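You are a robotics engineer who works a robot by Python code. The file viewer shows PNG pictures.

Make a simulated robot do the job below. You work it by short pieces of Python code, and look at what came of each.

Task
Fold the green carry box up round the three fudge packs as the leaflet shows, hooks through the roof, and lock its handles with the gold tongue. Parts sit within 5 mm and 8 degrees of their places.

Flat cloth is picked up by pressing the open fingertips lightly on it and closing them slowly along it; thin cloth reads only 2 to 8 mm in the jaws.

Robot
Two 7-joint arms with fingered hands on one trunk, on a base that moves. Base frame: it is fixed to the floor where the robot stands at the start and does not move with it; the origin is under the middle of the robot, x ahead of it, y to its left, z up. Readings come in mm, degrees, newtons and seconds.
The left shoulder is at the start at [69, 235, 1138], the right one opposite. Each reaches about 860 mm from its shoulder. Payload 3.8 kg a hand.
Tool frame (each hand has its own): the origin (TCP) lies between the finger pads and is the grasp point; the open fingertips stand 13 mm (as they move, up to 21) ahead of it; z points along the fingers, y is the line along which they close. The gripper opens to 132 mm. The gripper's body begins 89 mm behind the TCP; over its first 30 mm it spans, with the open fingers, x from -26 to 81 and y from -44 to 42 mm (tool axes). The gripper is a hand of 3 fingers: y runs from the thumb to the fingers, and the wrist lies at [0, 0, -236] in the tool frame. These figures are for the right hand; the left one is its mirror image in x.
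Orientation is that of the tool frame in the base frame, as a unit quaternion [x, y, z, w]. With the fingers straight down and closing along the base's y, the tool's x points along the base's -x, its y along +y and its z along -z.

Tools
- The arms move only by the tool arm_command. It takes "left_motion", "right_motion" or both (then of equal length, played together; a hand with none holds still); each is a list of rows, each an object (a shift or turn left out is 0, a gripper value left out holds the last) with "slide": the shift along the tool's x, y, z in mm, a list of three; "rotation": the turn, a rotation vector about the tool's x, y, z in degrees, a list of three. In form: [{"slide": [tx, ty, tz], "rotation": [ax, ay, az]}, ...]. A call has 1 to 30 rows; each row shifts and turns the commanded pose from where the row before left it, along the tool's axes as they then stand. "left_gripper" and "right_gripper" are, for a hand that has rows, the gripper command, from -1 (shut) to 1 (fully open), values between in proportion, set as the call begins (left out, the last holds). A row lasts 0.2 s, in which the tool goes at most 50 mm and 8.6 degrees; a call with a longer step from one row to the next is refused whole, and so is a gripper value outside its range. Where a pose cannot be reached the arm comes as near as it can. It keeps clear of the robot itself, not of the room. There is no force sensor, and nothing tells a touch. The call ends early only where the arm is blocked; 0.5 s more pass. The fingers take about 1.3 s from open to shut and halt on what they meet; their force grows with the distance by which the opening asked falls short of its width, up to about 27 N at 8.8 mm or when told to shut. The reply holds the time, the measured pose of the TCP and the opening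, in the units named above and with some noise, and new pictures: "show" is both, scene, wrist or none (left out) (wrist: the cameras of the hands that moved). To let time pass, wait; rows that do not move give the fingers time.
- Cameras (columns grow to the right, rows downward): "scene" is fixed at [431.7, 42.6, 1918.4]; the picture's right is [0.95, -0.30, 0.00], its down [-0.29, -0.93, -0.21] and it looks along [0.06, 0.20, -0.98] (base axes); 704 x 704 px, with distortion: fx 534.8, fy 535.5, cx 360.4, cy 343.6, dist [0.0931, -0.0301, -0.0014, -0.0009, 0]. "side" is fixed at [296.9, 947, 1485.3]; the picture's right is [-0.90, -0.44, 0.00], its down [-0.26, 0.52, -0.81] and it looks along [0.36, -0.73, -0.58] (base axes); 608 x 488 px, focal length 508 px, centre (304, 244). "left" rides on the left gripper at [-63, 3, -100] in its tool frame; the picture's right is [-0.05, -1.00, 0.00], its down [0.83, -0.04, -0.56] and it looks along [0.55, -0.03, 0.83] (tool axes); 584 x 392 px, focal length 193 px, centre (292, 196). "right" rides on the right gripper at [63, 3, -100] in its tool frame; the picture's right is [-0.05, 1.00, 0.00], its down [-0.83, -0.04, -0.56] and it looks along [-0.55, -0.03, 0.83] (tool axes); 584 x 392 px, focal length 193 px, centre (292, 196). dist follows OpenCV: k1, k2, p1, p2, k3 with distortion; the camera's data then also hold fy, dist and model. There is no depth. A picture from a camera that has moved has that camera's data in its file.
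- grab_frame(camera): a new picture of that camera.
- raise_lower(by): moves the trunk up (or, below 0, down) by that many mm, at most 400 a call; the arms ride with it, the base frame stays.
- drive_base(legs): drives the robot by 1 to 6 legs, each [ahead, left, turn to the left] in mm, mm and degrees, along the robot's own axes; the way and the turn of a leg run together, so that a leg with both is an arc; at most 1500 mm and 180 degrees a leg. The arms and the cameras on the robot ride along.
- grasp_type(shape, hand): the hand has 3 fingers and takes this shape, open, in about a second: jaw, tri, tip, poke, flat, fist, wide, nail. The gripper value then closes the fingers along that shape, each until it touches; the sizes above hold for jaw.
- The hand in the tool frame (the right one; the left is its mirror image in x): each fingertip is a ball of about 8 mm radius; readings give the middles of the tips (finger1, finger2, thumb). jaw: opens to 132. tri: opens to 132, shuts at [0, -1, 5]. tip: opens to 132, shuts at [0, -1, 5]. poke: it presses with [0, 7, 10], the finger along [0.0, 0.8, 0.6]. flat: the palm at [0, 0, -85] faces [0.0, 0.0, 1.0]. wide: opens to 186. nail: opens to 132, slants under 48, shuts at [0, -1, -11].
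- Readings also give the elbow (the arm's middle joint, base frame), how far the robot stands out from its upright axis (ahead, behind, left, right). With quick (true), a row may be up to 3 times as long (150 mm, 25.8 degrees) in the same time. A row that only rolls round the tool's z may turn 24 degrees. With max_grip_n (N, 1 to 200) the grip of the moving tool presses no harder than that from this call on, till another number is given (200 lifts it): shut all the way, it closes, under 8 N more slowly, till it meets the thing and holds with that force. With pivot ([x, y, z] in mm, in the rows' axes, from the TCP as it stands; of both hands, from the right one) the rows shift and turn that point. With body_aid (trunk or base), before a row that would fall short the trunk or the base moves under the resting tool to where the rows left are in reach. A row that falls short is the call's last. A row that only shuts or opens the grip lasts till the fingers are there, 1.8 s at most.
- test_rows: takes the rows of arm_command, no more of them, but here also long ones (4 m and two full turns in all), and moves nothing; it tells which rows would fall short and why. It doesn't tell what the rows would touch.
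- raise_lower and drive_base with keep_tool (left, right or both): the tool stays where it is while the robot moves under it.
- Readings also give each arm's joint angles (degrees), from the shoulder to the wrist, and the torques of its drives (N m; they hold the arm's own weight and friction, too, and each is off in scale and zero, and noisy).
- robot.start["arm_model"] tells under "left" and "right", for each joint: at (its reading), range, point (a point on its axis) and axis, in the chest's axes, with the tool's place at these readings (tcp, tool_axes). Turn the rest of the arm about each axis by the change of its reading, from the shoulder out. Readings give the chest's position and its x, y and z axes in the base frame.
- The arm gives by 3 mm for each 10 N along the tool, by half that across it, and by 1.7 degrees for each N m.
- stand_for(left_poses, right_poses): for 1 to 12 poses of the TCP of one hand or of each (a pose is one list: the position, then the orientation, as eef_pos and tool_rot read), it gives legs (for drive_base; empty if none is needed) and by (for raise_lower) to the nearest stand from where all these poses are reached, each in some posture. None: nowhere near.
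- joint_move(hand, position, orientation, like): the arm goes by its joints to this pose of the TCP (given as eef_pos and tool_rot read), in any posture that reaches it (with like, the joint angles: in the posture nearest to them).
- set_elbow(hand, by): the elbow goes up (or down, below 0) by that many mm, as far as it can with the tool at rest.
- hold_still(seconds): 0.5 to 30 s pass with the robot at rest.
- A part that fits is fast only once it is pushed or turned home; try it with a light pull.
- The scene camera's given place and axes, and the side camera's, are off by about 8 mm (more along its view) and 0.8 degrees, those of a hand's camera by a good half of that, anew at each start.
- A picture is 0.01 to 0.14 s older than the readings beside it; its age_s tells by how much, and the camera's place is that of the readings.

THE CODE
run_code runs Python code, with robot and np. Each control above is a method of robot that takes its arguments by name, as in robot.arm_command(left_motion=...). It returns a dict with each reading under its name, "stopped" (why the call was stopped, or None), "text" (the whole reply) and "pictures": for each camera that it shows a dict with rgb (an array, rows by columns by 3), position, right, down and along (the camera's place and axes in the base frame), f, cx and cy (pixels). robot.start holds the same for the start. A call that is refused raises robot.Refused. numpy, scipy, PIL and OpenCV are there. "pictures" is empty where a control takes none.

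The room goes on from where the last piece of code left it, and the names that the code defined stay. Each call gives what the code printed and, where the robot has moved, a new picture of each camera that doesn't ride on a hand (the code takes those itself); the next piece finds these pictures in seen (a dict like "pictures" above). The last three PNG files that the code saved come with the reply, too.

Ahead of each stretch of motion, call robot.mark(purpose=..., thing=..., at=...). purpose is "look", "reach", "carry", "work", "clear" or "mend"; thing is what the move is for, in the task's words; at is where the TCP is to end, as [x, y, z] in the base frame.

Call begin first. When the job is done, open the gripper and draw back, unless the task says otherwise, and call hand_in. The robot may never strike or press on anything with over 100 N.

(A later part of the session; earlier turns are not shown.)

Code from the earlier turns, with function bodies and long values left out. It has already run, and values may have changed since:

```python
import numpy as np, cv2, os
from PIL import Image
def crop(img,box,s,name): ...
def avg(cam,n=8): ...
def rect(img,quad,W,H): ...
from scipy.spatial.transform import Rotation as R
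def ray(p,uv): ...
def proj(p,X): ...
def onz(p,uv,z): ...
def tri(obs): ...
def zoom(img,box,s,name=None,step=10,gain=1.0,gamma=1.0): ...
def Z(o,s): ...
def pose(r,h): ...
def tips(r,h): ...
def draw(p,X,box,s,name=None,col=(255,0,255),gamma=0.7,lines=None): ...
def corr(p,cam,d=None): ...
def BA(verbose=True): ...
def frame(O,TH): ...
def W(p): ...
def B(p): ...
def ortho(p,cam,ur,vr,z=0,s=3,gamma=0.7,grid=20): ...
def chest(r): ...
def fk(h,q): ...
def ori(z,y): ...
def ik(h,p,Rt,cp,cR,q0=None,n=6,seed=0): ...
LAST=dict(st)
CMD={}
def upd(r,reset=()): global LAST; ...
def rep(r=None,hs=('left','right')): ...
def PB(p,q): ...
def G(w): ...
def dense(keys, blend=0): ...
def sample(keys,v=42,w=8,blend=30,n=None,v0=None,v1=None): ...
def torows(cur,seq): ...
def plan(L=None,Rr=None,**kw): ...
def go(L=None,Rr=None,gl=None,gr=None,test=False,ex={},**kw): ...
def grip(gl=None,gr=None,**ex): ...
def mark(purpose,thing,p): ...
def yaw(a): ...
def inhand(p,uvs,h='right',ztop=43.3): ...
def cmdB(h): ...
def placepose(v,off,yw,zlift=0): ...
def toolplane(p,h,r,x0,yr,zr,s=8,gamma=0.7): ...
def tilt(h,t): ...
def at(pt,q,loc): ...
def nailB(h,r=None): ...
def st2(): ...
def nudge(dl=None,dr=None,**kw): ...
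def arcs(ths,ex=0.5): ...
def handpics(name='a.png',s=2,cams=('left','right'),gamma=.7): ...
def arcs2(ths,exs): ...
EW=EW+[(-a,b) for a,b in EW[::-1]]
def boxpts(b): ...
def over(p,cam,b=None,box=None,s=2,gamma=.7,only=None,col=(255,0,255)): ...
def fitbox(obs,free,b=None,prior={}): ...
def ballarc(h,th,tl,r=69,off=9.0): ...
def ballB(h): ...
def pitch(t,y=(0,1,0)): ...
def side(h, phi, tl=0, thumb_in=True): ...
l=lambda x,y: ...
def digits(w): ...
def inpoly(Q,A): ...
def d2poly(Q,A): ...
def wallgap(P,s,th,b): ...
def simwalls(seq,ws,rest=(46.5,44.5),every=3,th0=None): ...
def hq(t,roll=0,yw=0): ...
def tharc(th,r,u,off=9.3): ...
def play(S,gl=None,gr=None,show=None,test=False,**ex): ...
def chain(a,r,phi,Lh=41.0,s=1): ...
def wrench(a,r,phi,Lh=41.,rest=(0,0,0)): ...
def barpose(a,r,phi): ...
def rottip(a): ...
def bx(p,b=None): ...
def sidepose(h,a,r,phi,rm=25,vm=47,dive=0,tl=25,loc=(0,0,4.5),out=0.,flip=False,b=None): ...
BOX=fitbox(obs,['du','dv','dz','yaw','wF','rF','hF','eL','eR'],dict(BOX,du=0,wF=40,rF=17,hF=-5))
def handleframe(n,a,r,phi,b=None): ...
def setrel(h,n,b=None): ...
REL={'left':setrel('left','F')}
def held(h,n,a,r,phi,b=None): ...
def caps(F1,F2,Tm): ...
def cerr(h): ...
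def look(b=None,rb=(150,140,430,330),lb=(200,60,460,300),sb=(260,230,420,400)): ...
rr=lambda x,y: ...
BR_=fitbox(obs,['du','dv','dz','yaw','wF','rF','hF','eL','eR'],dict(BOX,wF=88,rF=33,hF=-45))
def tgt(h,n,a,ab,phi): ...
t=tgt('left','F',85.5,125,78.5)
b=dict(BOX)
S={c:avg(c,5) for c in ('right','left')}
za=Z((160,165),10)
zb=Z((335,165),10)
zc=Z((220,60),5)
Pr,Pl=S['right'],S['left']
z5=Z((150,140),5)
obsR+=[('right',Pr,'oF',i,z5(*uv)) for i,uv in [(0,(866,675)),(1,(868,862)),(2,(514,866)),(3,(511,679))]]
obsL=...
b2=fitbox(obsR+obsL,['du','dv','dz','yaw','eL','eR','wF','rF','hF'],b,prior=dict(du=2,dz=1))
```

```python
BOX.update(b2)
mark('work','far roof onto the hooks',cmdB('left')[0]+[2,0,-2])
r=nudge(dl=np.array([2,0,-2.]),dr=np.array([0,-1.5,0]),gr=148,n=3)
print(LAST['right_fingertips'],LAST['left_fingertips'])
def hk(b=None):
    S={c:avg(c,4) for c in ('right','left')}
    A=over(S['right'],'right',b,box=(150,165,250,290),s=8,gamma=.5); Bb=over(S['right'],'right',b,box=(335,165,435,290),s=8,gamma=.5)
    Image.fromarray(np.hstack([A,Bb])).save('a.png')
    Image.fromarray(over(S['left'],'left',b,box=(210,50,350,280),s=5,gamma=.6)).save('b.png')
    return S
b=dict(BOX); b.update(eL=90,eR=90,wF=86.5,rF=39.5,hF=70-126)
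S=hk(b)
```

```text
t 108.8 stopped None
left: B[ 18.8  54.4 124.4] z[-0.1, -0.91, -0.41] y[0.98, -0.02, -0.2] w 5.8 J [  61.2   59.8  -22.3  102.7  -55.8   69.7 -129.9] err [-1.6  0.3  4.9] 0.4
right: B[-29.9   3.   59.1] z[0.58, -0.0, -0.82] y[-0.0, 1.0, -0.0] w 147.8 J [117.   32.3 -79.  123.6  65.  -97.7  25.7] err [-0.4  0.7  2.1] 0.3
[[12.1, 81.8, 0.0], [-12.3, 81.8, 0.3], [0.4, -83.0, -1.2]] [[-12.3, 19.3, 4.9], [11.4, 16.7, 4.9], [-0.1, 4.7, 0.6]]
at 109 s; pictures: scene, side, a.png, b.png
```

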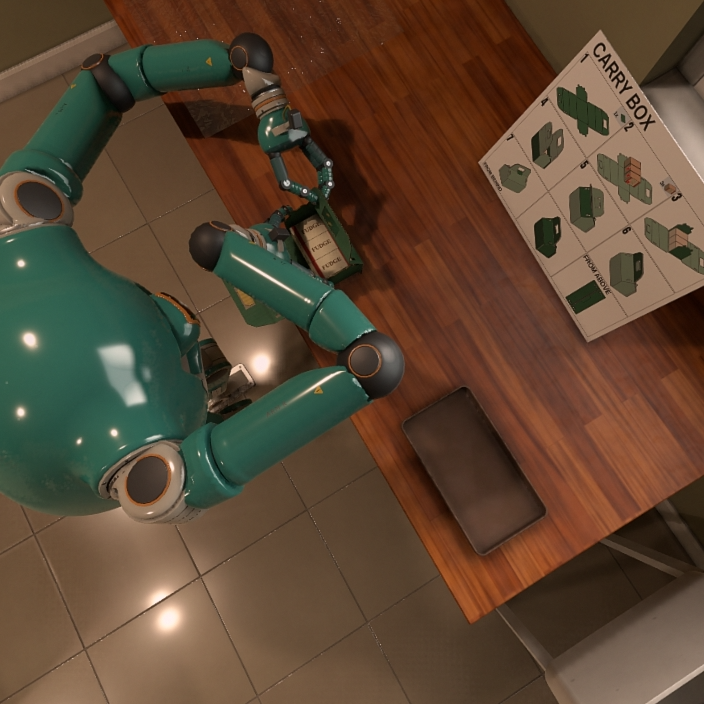

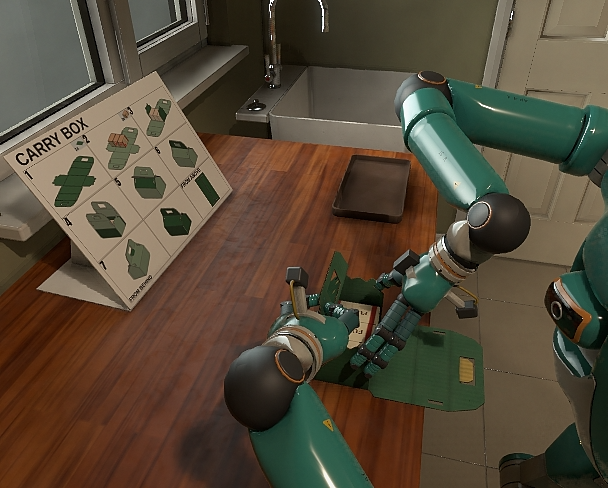

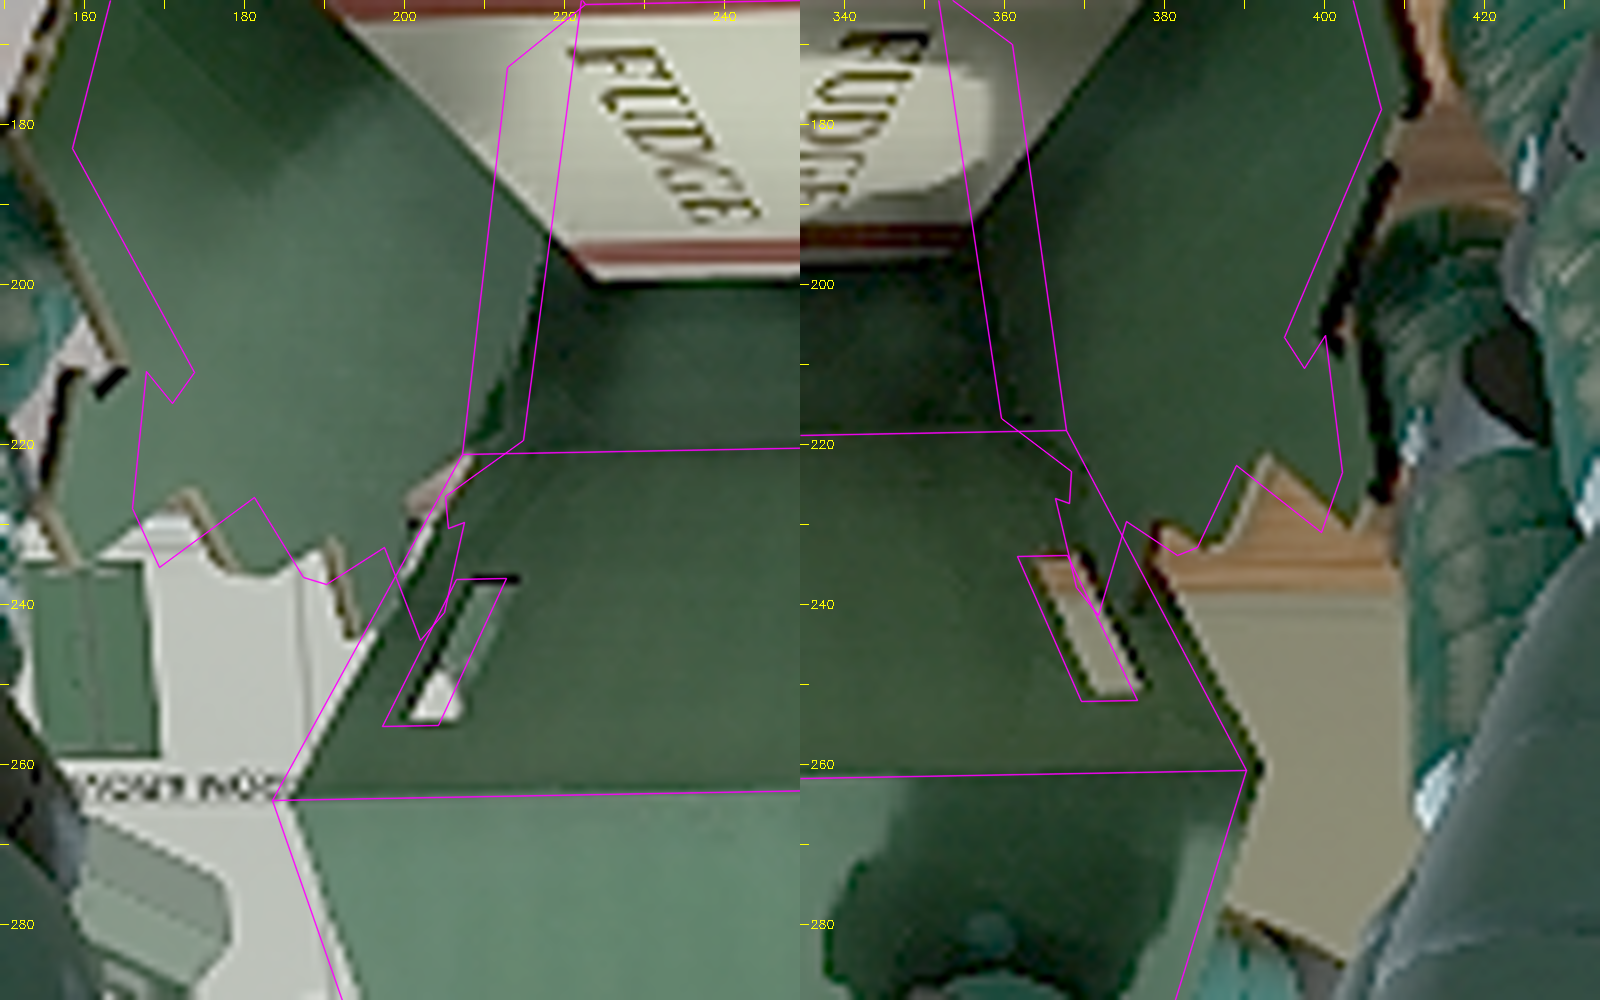

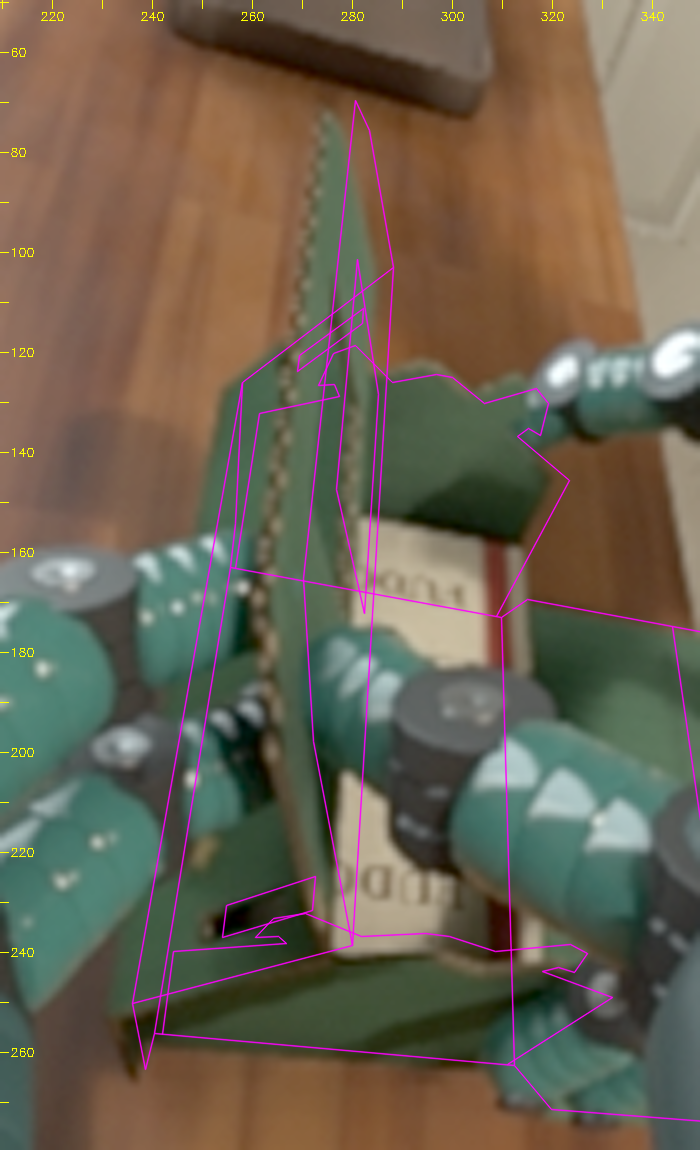

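```python
za=Z((150,165),8); zb=Z((235,165),8); zc=Z((210,50),5)
def mk(S,A,Bq=[],C=[]):
    return [('right',S['right'],k,i,(za if uv[0]<800 else zb)(*uv)) for k,i,uv in A]+[('left',S['left'],k,i,zc(*uv)) for k,i,uv in C]
obs=mk(S,[('eR',16,(10,135)),('eR',11,(72,565)),('eR',10,(186,490)),('eR',7,(332,538)),('eR',6,(355,638)),('sFR',0,(520,578)),('sFR',1,(458,719)),('sFR',2,(405,719)),('sFR',3,(468,578)),('rF',2,(288,803)),
('eL',16,(1422,98)),('eL',11,(1353,527)),('eL',10,(1268,453)),('eL',7,(1158,523)),('eL',6,(1140,612)),('sFL',0,(1030,558)),('sFL',1,(1095,693)),('sFL',2,(1147,690)),('sFL',3,(1080,555)),('rF',1,(1262,768))])
b1=fitbox(obs,['du','dv','dz','yaw','eL','eR','wF','rF'],b,prior=dict(du=2,dz=1))
T=B(tips(LAST,'right')); print(T)
def boxloc(p,b): return R.from_euler('z',-b['yaw'],degrees=True).apply(np.array(p)-[b['du'],b['dv'],b['dz']])
T=boxloc(T,b1); print(T)
for t,k in zip(T,('eL','eL','eR')): print(abs(t[1])-(68.5+t[2]/np.tan(np.radians(b1[k]))))
```

```text
{'du': -2.2, 'dv': 5.1, 'dz': -2.7, 'yaw': -1.5, 'eL': 89.3, 'eR': 85.1, 'wF': 85.0, 'rF': 41.3} res [-0.   0.5  0.2 -0.6 -0.   0.1 -0.8  0.5  0.5 -0.2  0.2 -0.2 -0.4  0.3 -0.6  0.5  0.5 -0.1  0.4 -1.  -0.2  0.1  1.1 -0.1  0.3  0.9 -0.3 -0.8 -1.6 -0.  -0.
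 -0.6 -0.   0.5  0.4  0.8 -0.  -0.3 -0.3 -0.3 -0.5 -0.2]
[[-40.   84.7  51.8]
 [-19.9  84.8  65.6]
 [-30.7 -80.   60.1]]
[[-39.9  78.6  54.6]
 [-19.7  79.3  68.4]
 [-26.2 -85.8  62.9]]
9.494341007870759
9.96059561403338
11.927239649583782
at 109 s; pictures: none, as the robot has not moved
```

```python
BOX.update(b1)
mark('work','end walls held upright under the far roof',cmdB('right')[0]+[0,2.4,0])
r=nudge(dr=np.array([0,2.4,0]),gr=142,n=2)
print(LAST['right_fingertips'],LAST['left_fingertips'])
b=dict(BOX); b.update(eL=90,eR=90)
S=hk(b)
```

```text
t 109.8 stopped None
right: B[-29.    5.5  58.8] z[0.58, -0.0, -0.82] y[-0.0, 1.0, -0.0] w 132.4 J [117.1  31.8 -79.  123.   65.1 -97.7  25.5] err [0.5 0.8 1.8] 0.3
[[11.9, 73.7, 5.8], [-12.2, 73.0, 4.6], [-0.4, -73.3, 4.1]] [[-12.3, 19.3, 4.9], [11.4, 16.7, 4.9], [-0.1, 4.7, 0.6]]
at 110 s; pictures: scene, side, a.png, b.png
```

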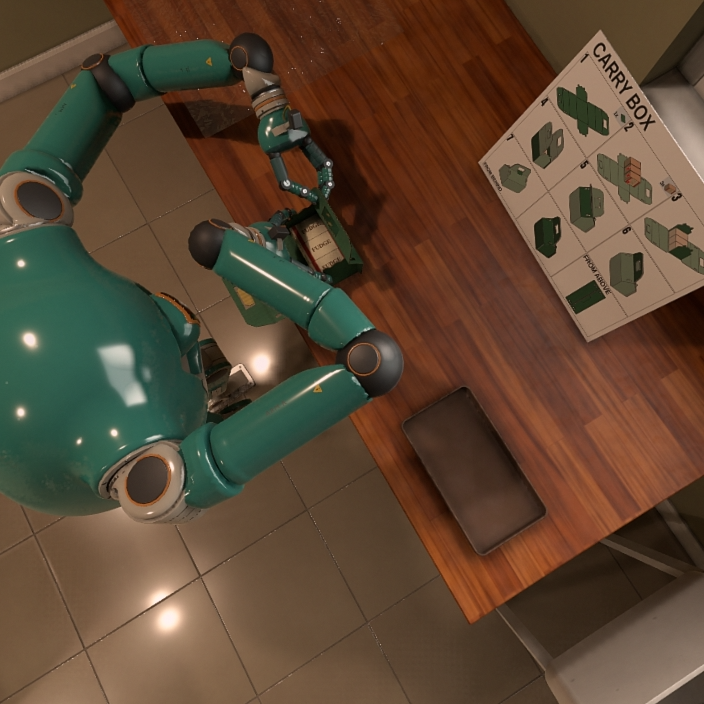

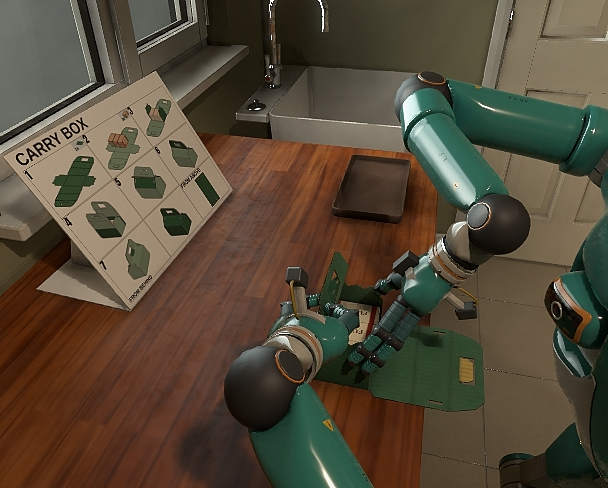

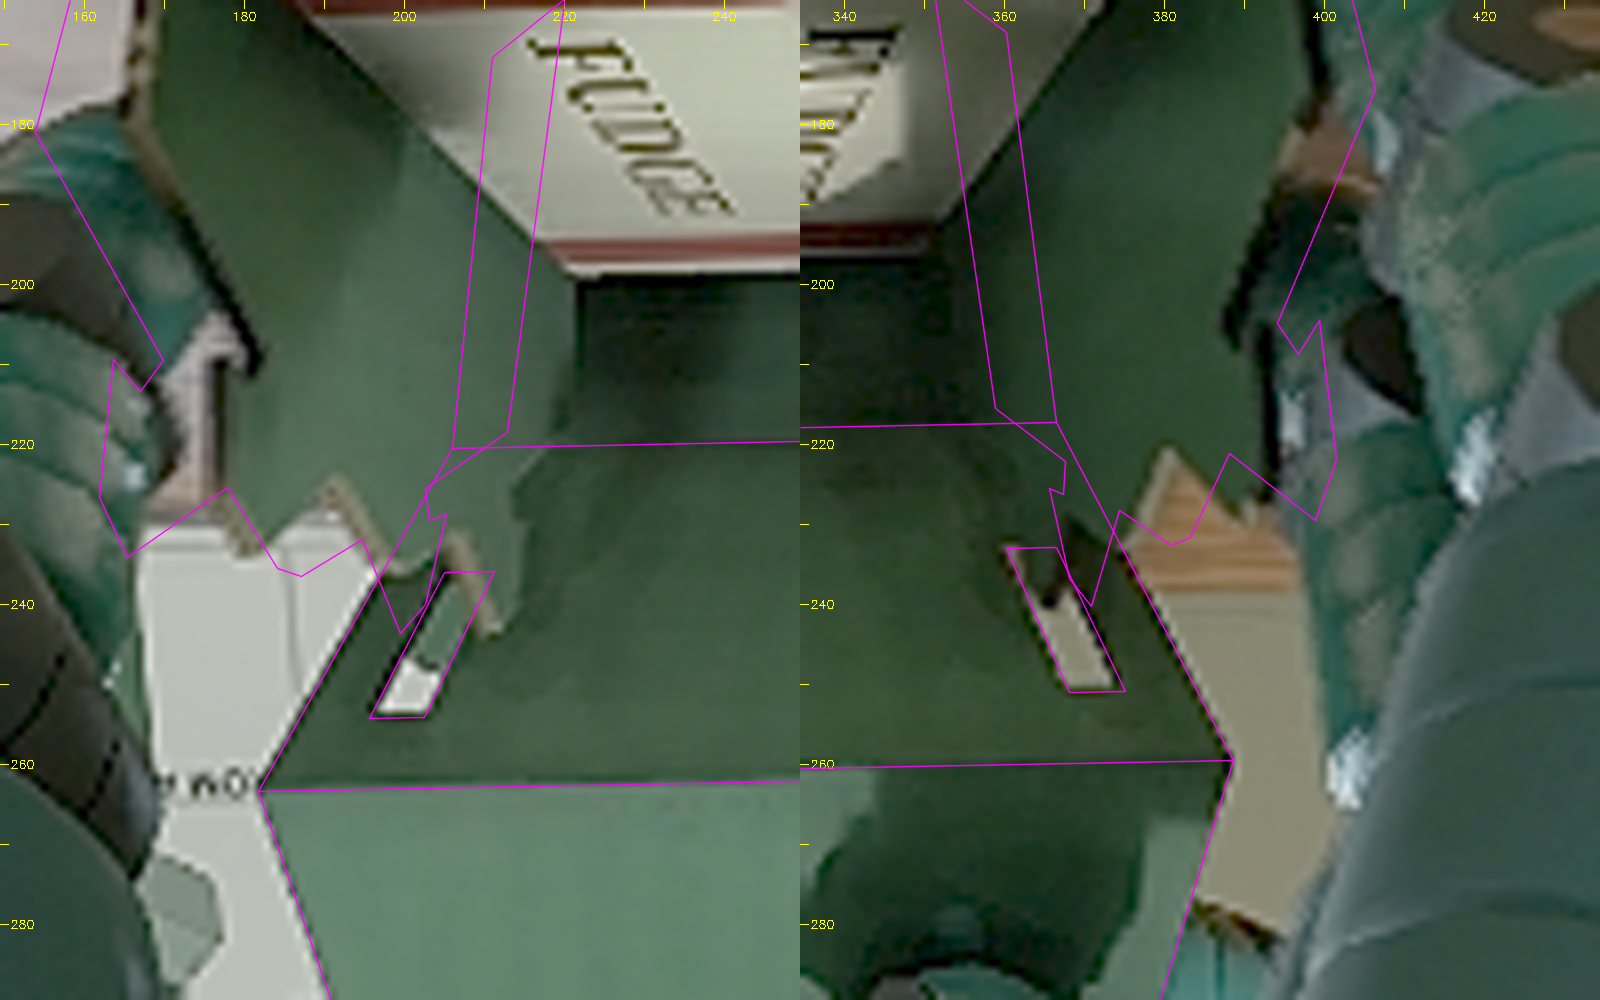

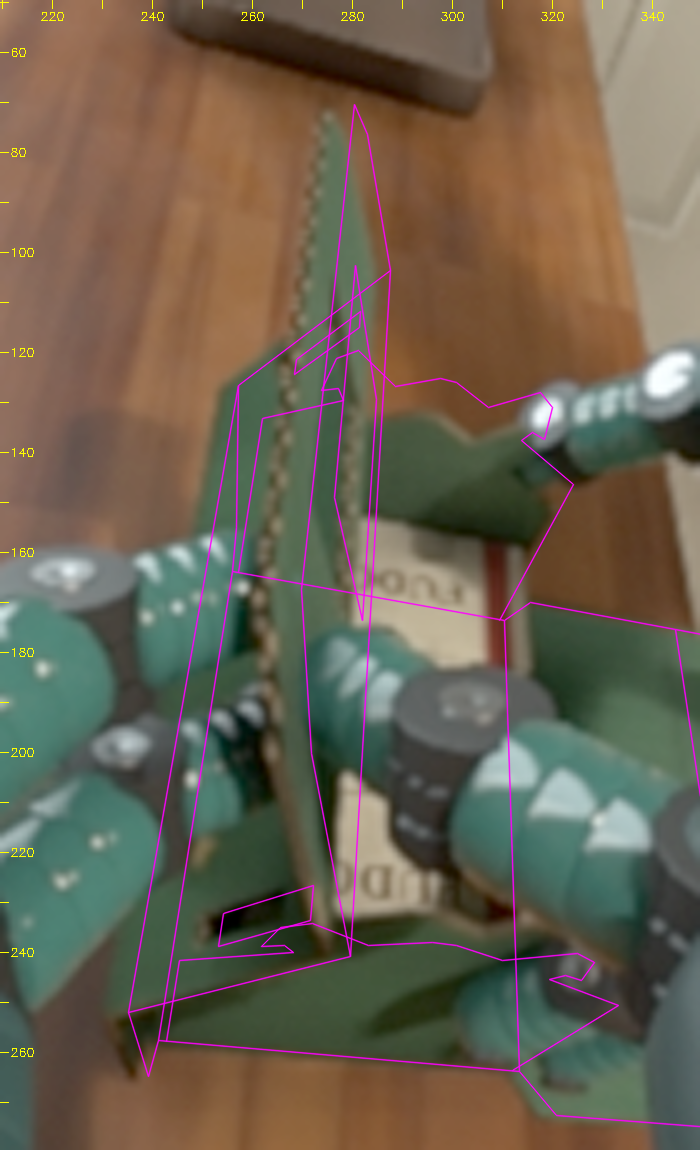

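```python
r=grip(gr=142,max_grip_n=1)
print(LAST['right_fingertips'],LAST['left_fingertips'])
S=hk(b)
```

```text
t 110.7 stopped None
right: B[-28.8   5.4  58.7] z[0.58, -0.0, -0.82] y[-0.0, 1.0, -0.0] w 128.1 J [117.1  31.9 -79.  123.   65.  -97.7  25.5] err [0.7 0.7 1.7] 0.3
[[11.6, 71.0, 6.1], [-11.9, 70.9, 6.6], [-0.6, -75.3, 4.0]] [[-12.3, 19.3, 4.9], [11.4, 16.7, 4.9], [-0.1, 4.7, 0.6]]
at 111 s; pictures: scene, side, a.png, b.png
```

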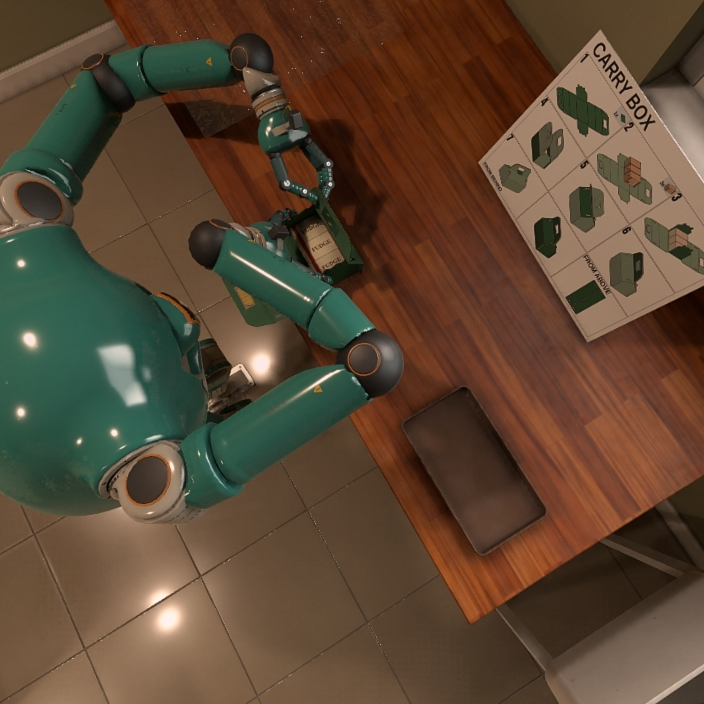

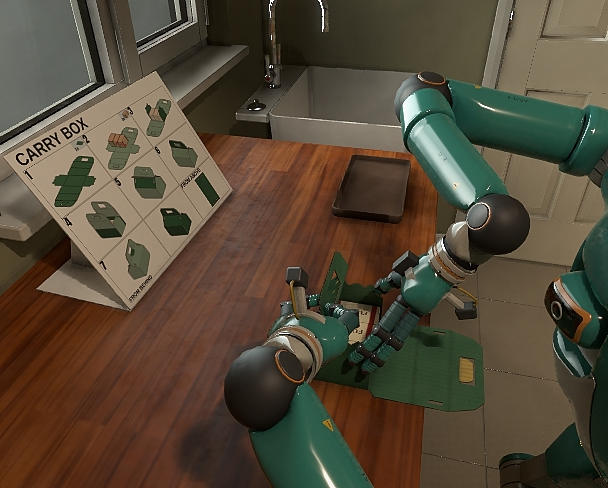

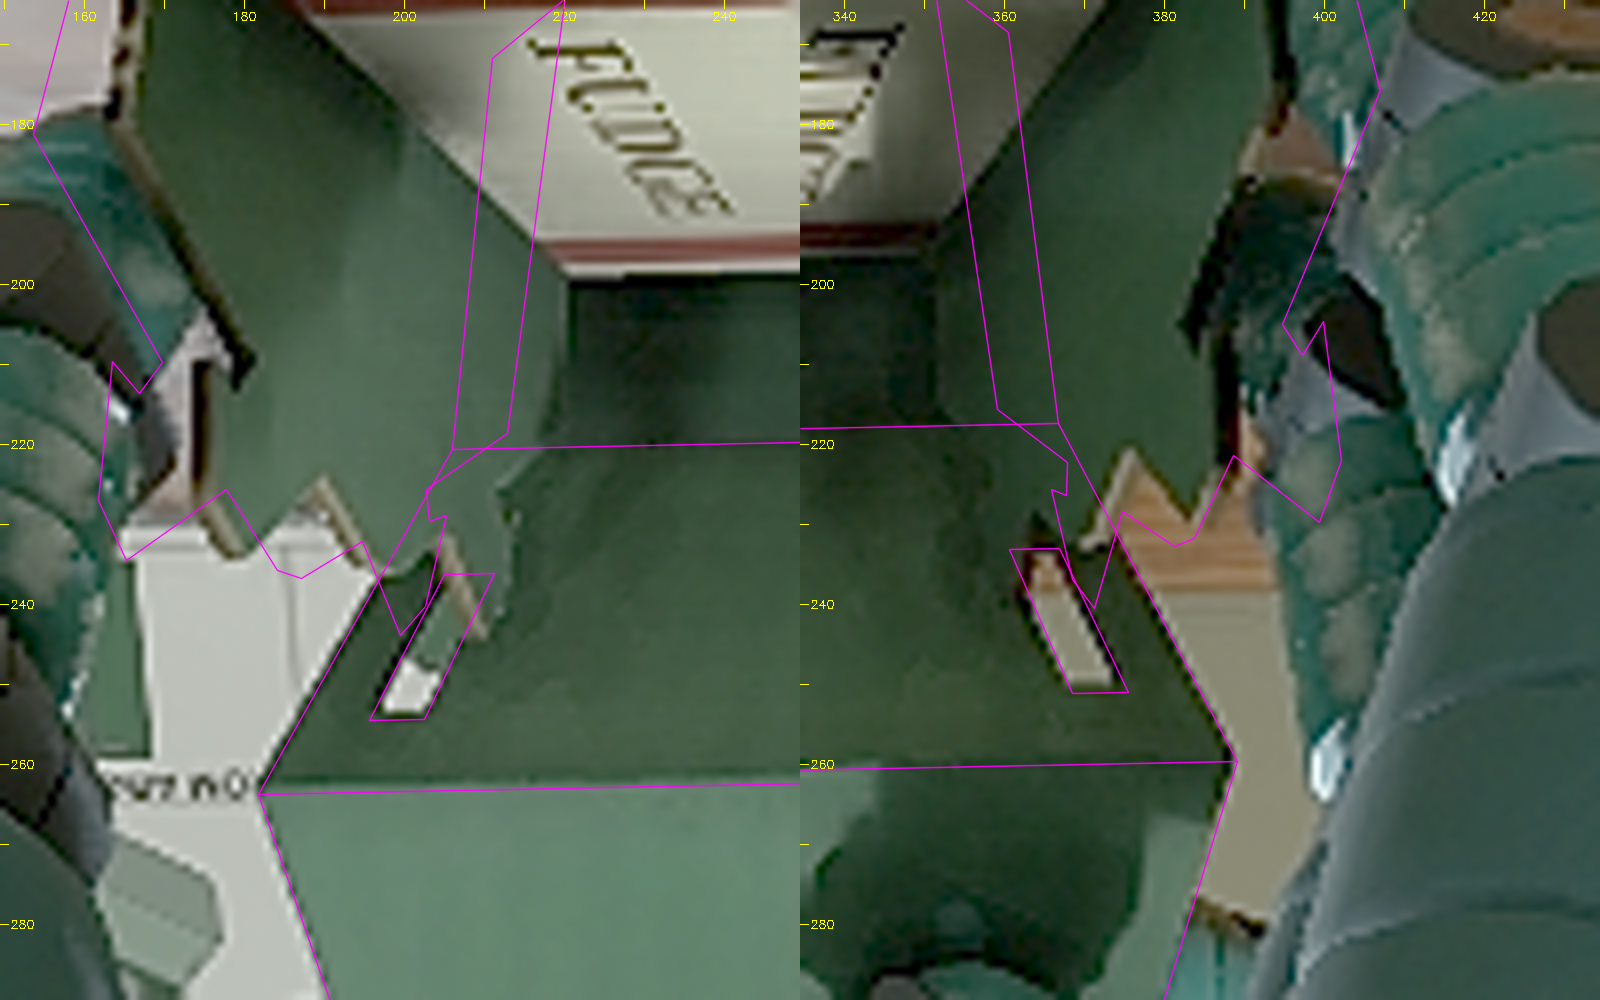

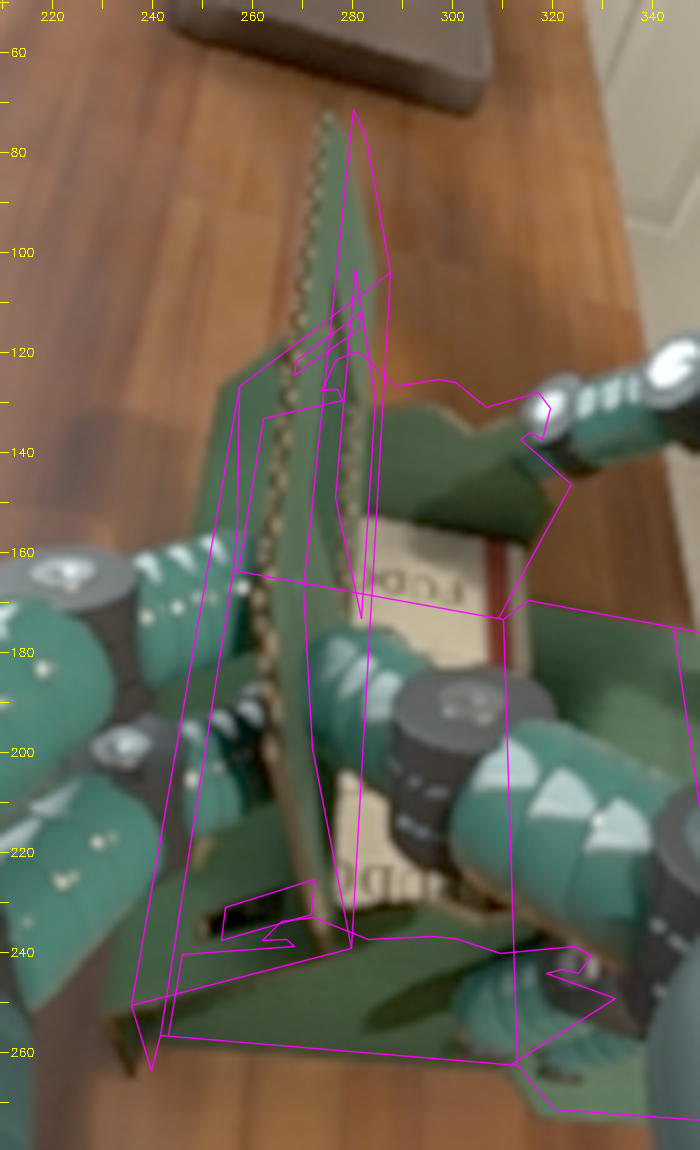

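```python
r=grip(gr=130,max_grip_n=1)
print(LAST['right_fingertips'])
r=nudge(dr=np.array([0,-0.6,0]),gr=141.5,n=2,ex=dict(max_grip_n=200))
print(LAST['right_fingertips'],LAST['left_fingertips'])
S=hk(b)
```

```text
t 111.4 stopped None
right: B[-28.9   5.4  58.8] z[0.58, -0.0, -0.82] y[-0.0, 1.0, -0.0] w 130.9 J [117.1  31.8 -79.  123.   65.1 -97.7  25.5] err [0.6 0.7 1.8] 0.3
[[11.9, 74.2, 5.2], [-11.7, 73.4, 5.3], [0.2, -73.8, 4.4]]
t 112.7 stopped None
right: B[-30.4   4.8  58.5] z[0.58, 0.0, -0.82] y[-0.01, 1.0, -0.0] w 140.3 J [117.   31.9 -79.  123.3  64.9 -97.7  25.7] err [-0.9  0.7  1.5] 0.3
[[11.7, 78.8, 2.8], [-11.9, 79.4, 2.3], [-0.3, -80.0, 1.2]] [[-12.3, 19.3, 4.9], [11.4, 16.7, 4.9], [-0.1, 4.7, 0.6]]
at 113 s; pictures: scene, side, a.png, b.png
```

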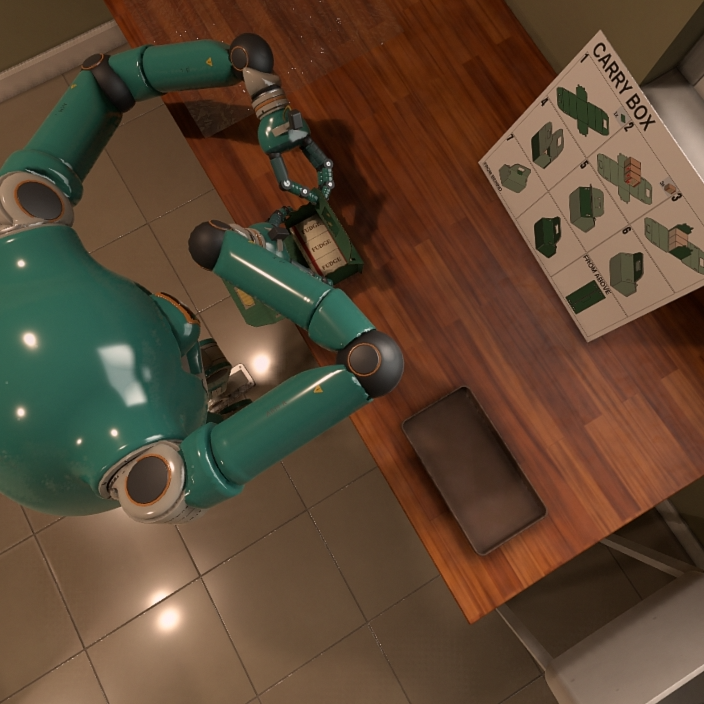

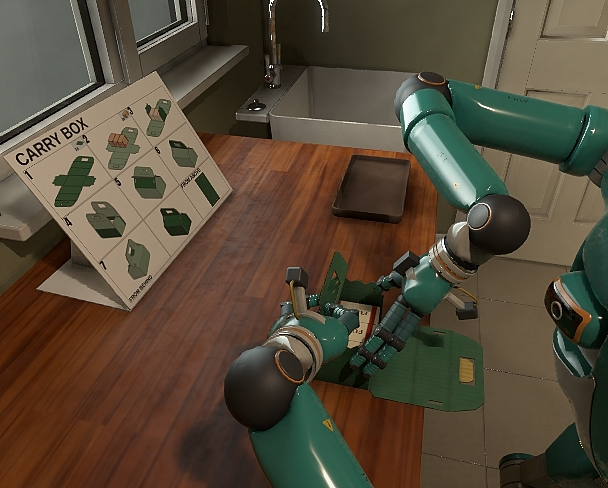

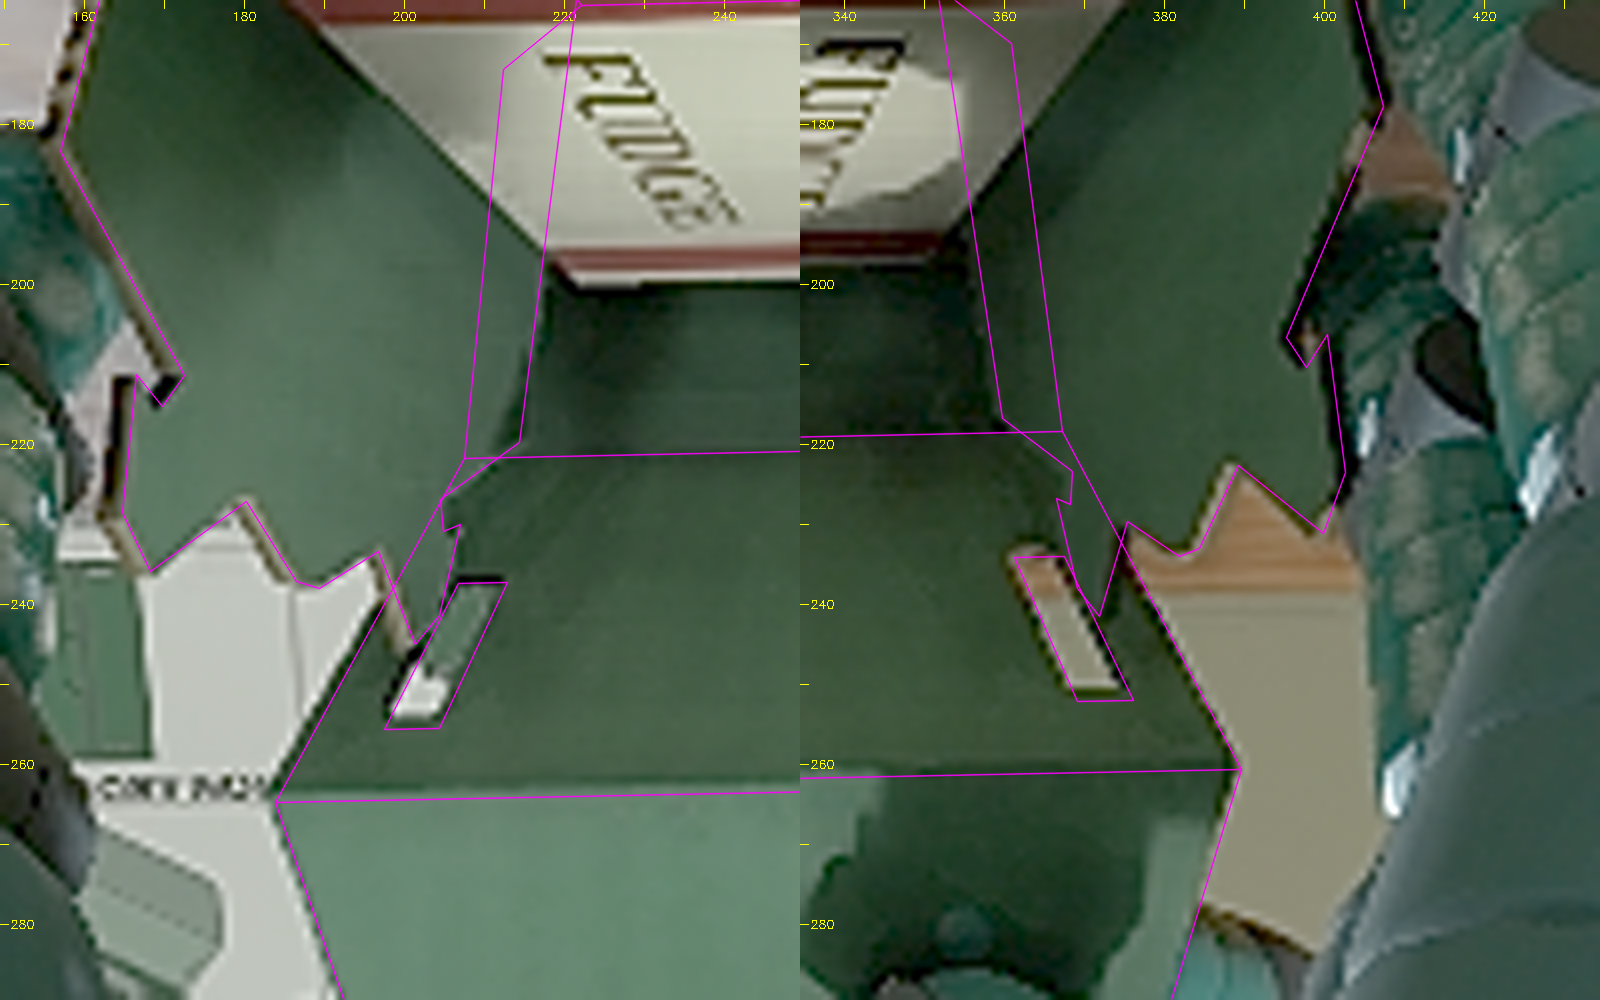

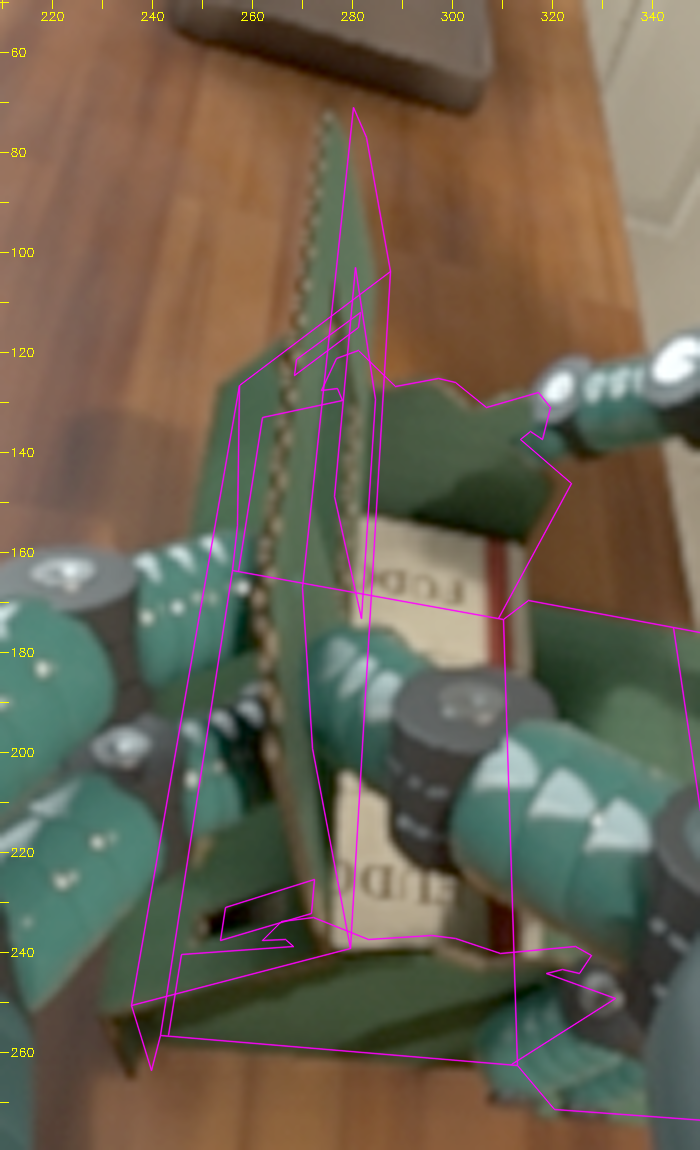

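```python
BOX.update(eL=90,eR=89.7,wF=85.0,rF=41.5,hF=70.5-126.5)
REL['left']=setrel('left','F'); print(REL['left'][0])
t=tgt('left','F',85.5,138,70.5); print(t[0],cmdB('left')[0])
mark('work','far roof onto the hooks',t[0])
r=go(L=[t],n=3)
print(LAST['right_fingertips'],LAST['left_fingertips'])
b=dict(BOX); b.update(wF=85.5,rF=138-85.5,hF=70.5-138)
S=hk(b)
```

```text
[24.3 49.2  8.4]
[ 12.5  54.3 112.8] [ 20.4  54.1 119.5]
t 113.8 stopped None
left: B[ 11.1  53.5 115.7] z[-0.1, -0.91, -0.41] y[0.98, -0.02, -0.2] w 5.8 J [  59.5   60.   -22.1  104.3  -56.1   68.9 -130. ] err [-1.4 -0.9  2.9] 0.3
[[11.7, 78.8, 2.8], [-11.9, 79.4, 2.3], [0.3, -80.8, 2.3]] [[-12.2, 20.1, 4.4], [11.4, 16.7, 4.9], [-0.1, 4.7, 0.6]]
at 114 s; pictures: scene, side, a.png, b.png
```

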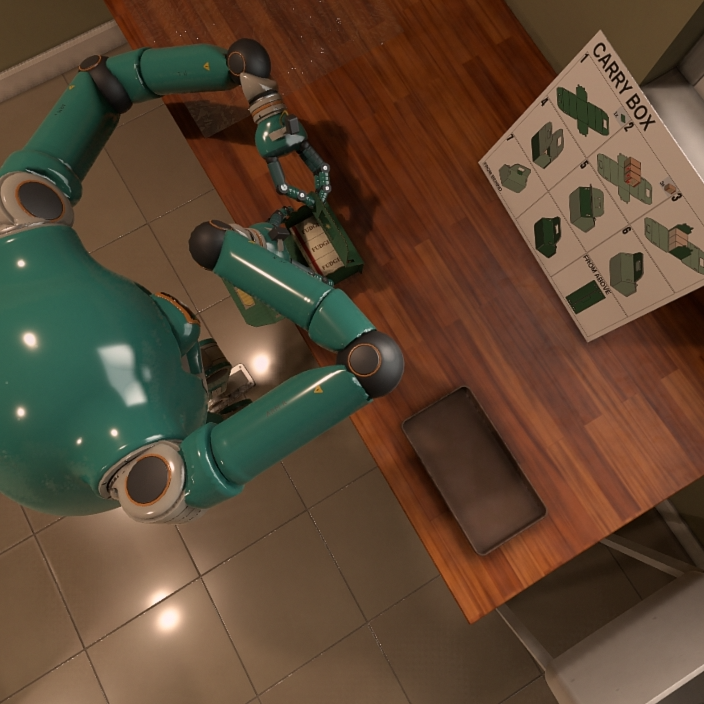

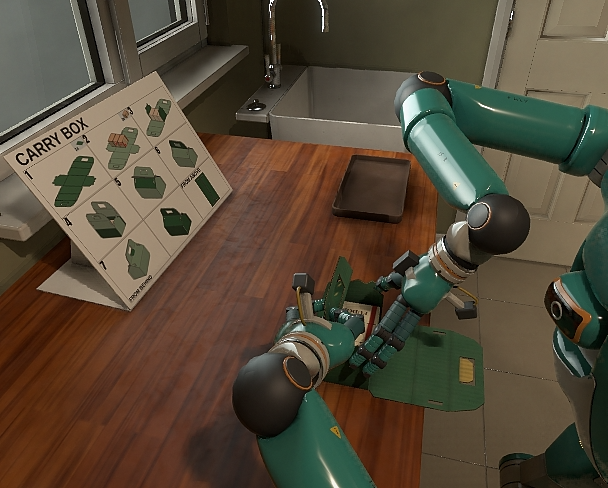

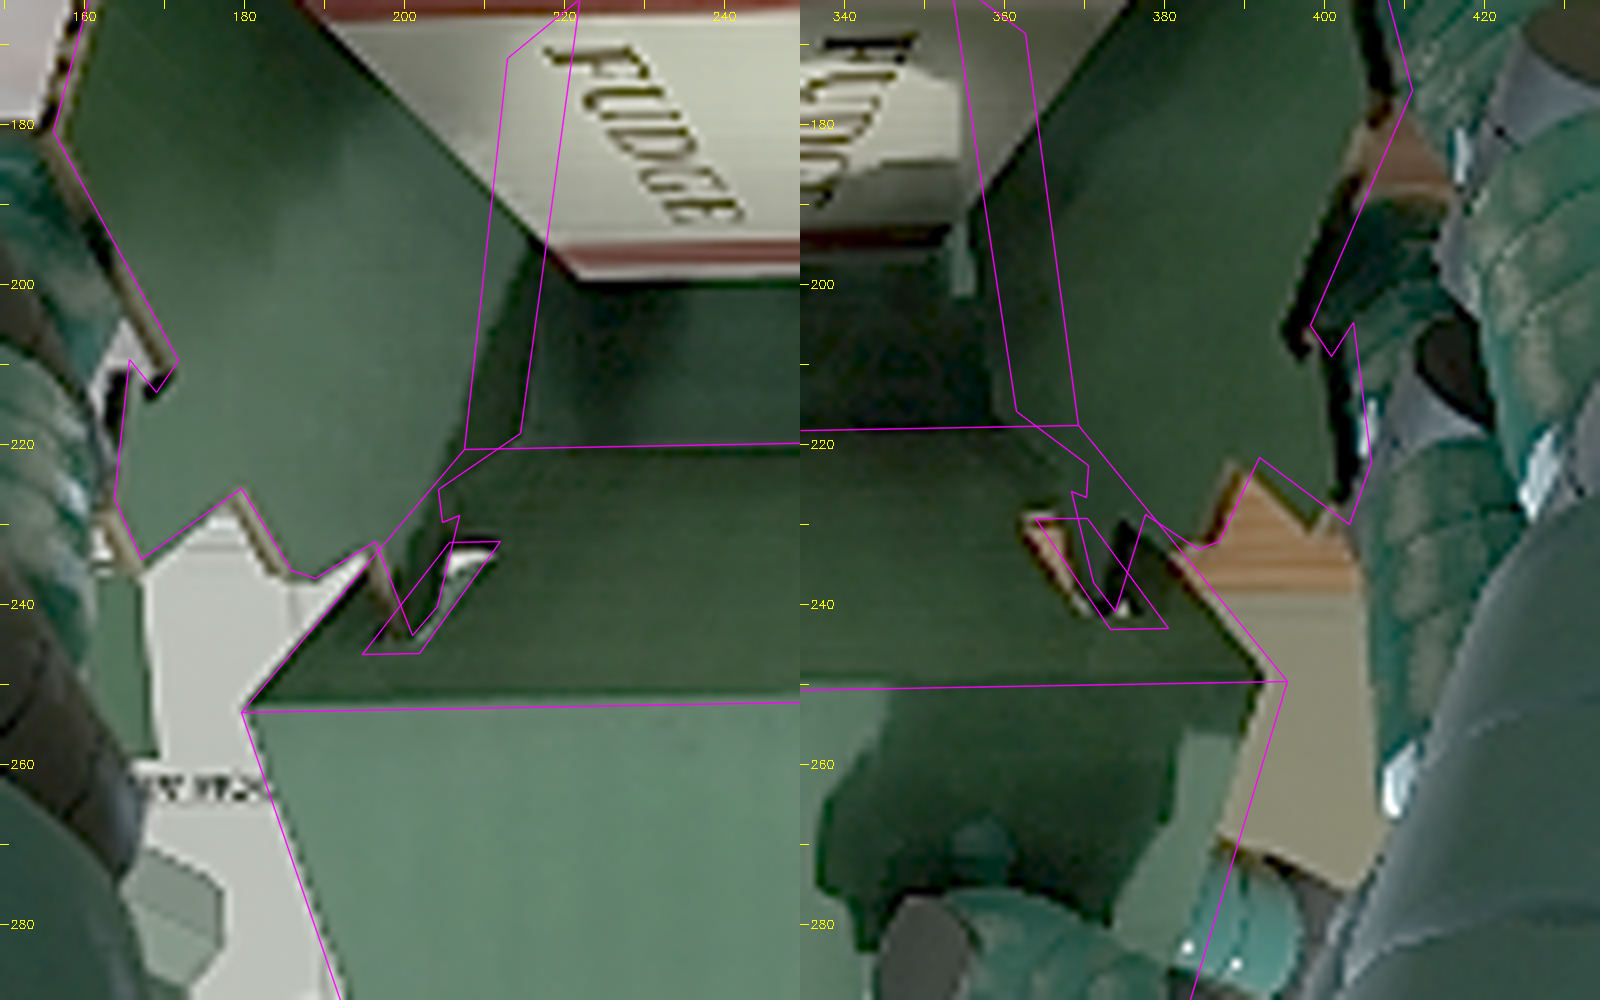

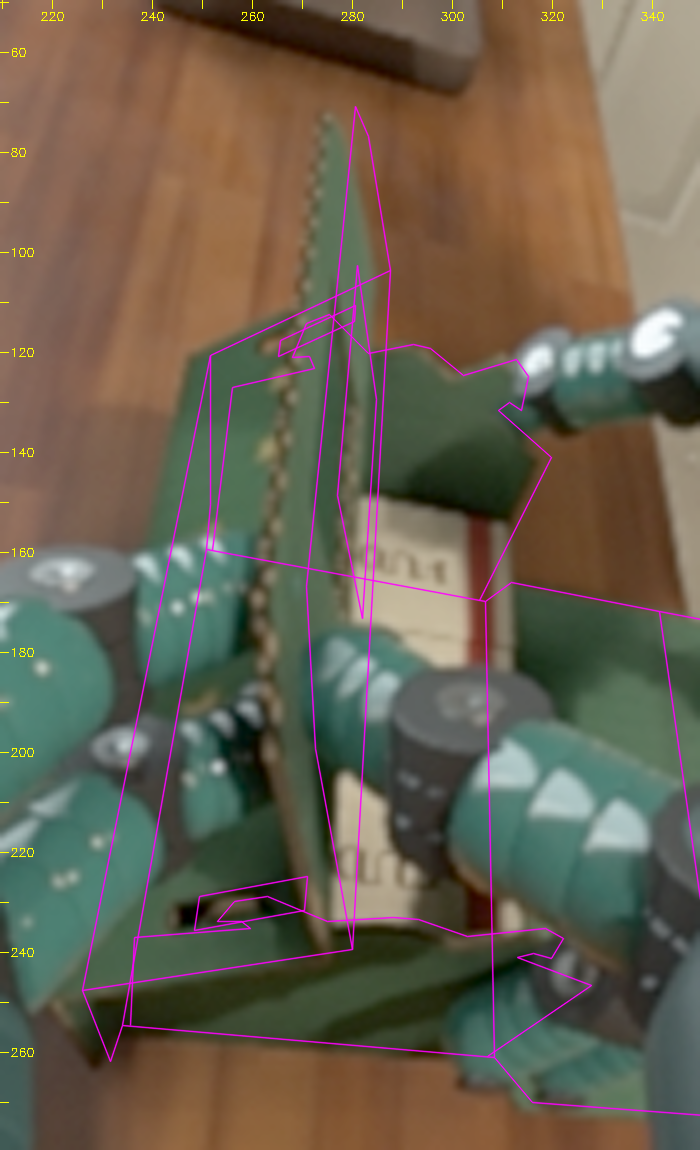

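```python
S={c:avg(c,8) for c in ('right','left')}
def zz(P,box,s,g=.5):
    x0,y0,x1,y1=box; im=np.clip(P['rgb'][y0:y1,x0:x1].astype(float),0,255)/255
    im=(im**g*255).astype(np.uint8); return np.array(Image.fromarray(im).resize(((x1-x0)*s,(y1-y0)*s),Image.BICUBIC))
Image.fromarray(np.hstack([zz(S['right'],(175,210,225,260),15),zz(S['right'],(350,210,400,260),15)])).save('a.png')
Image.fromarray(zz(S['left'],(215,205,305,270),14,.45)).save('b.png')
```

```text
at 114 s; pictures: a.png, b.png
```

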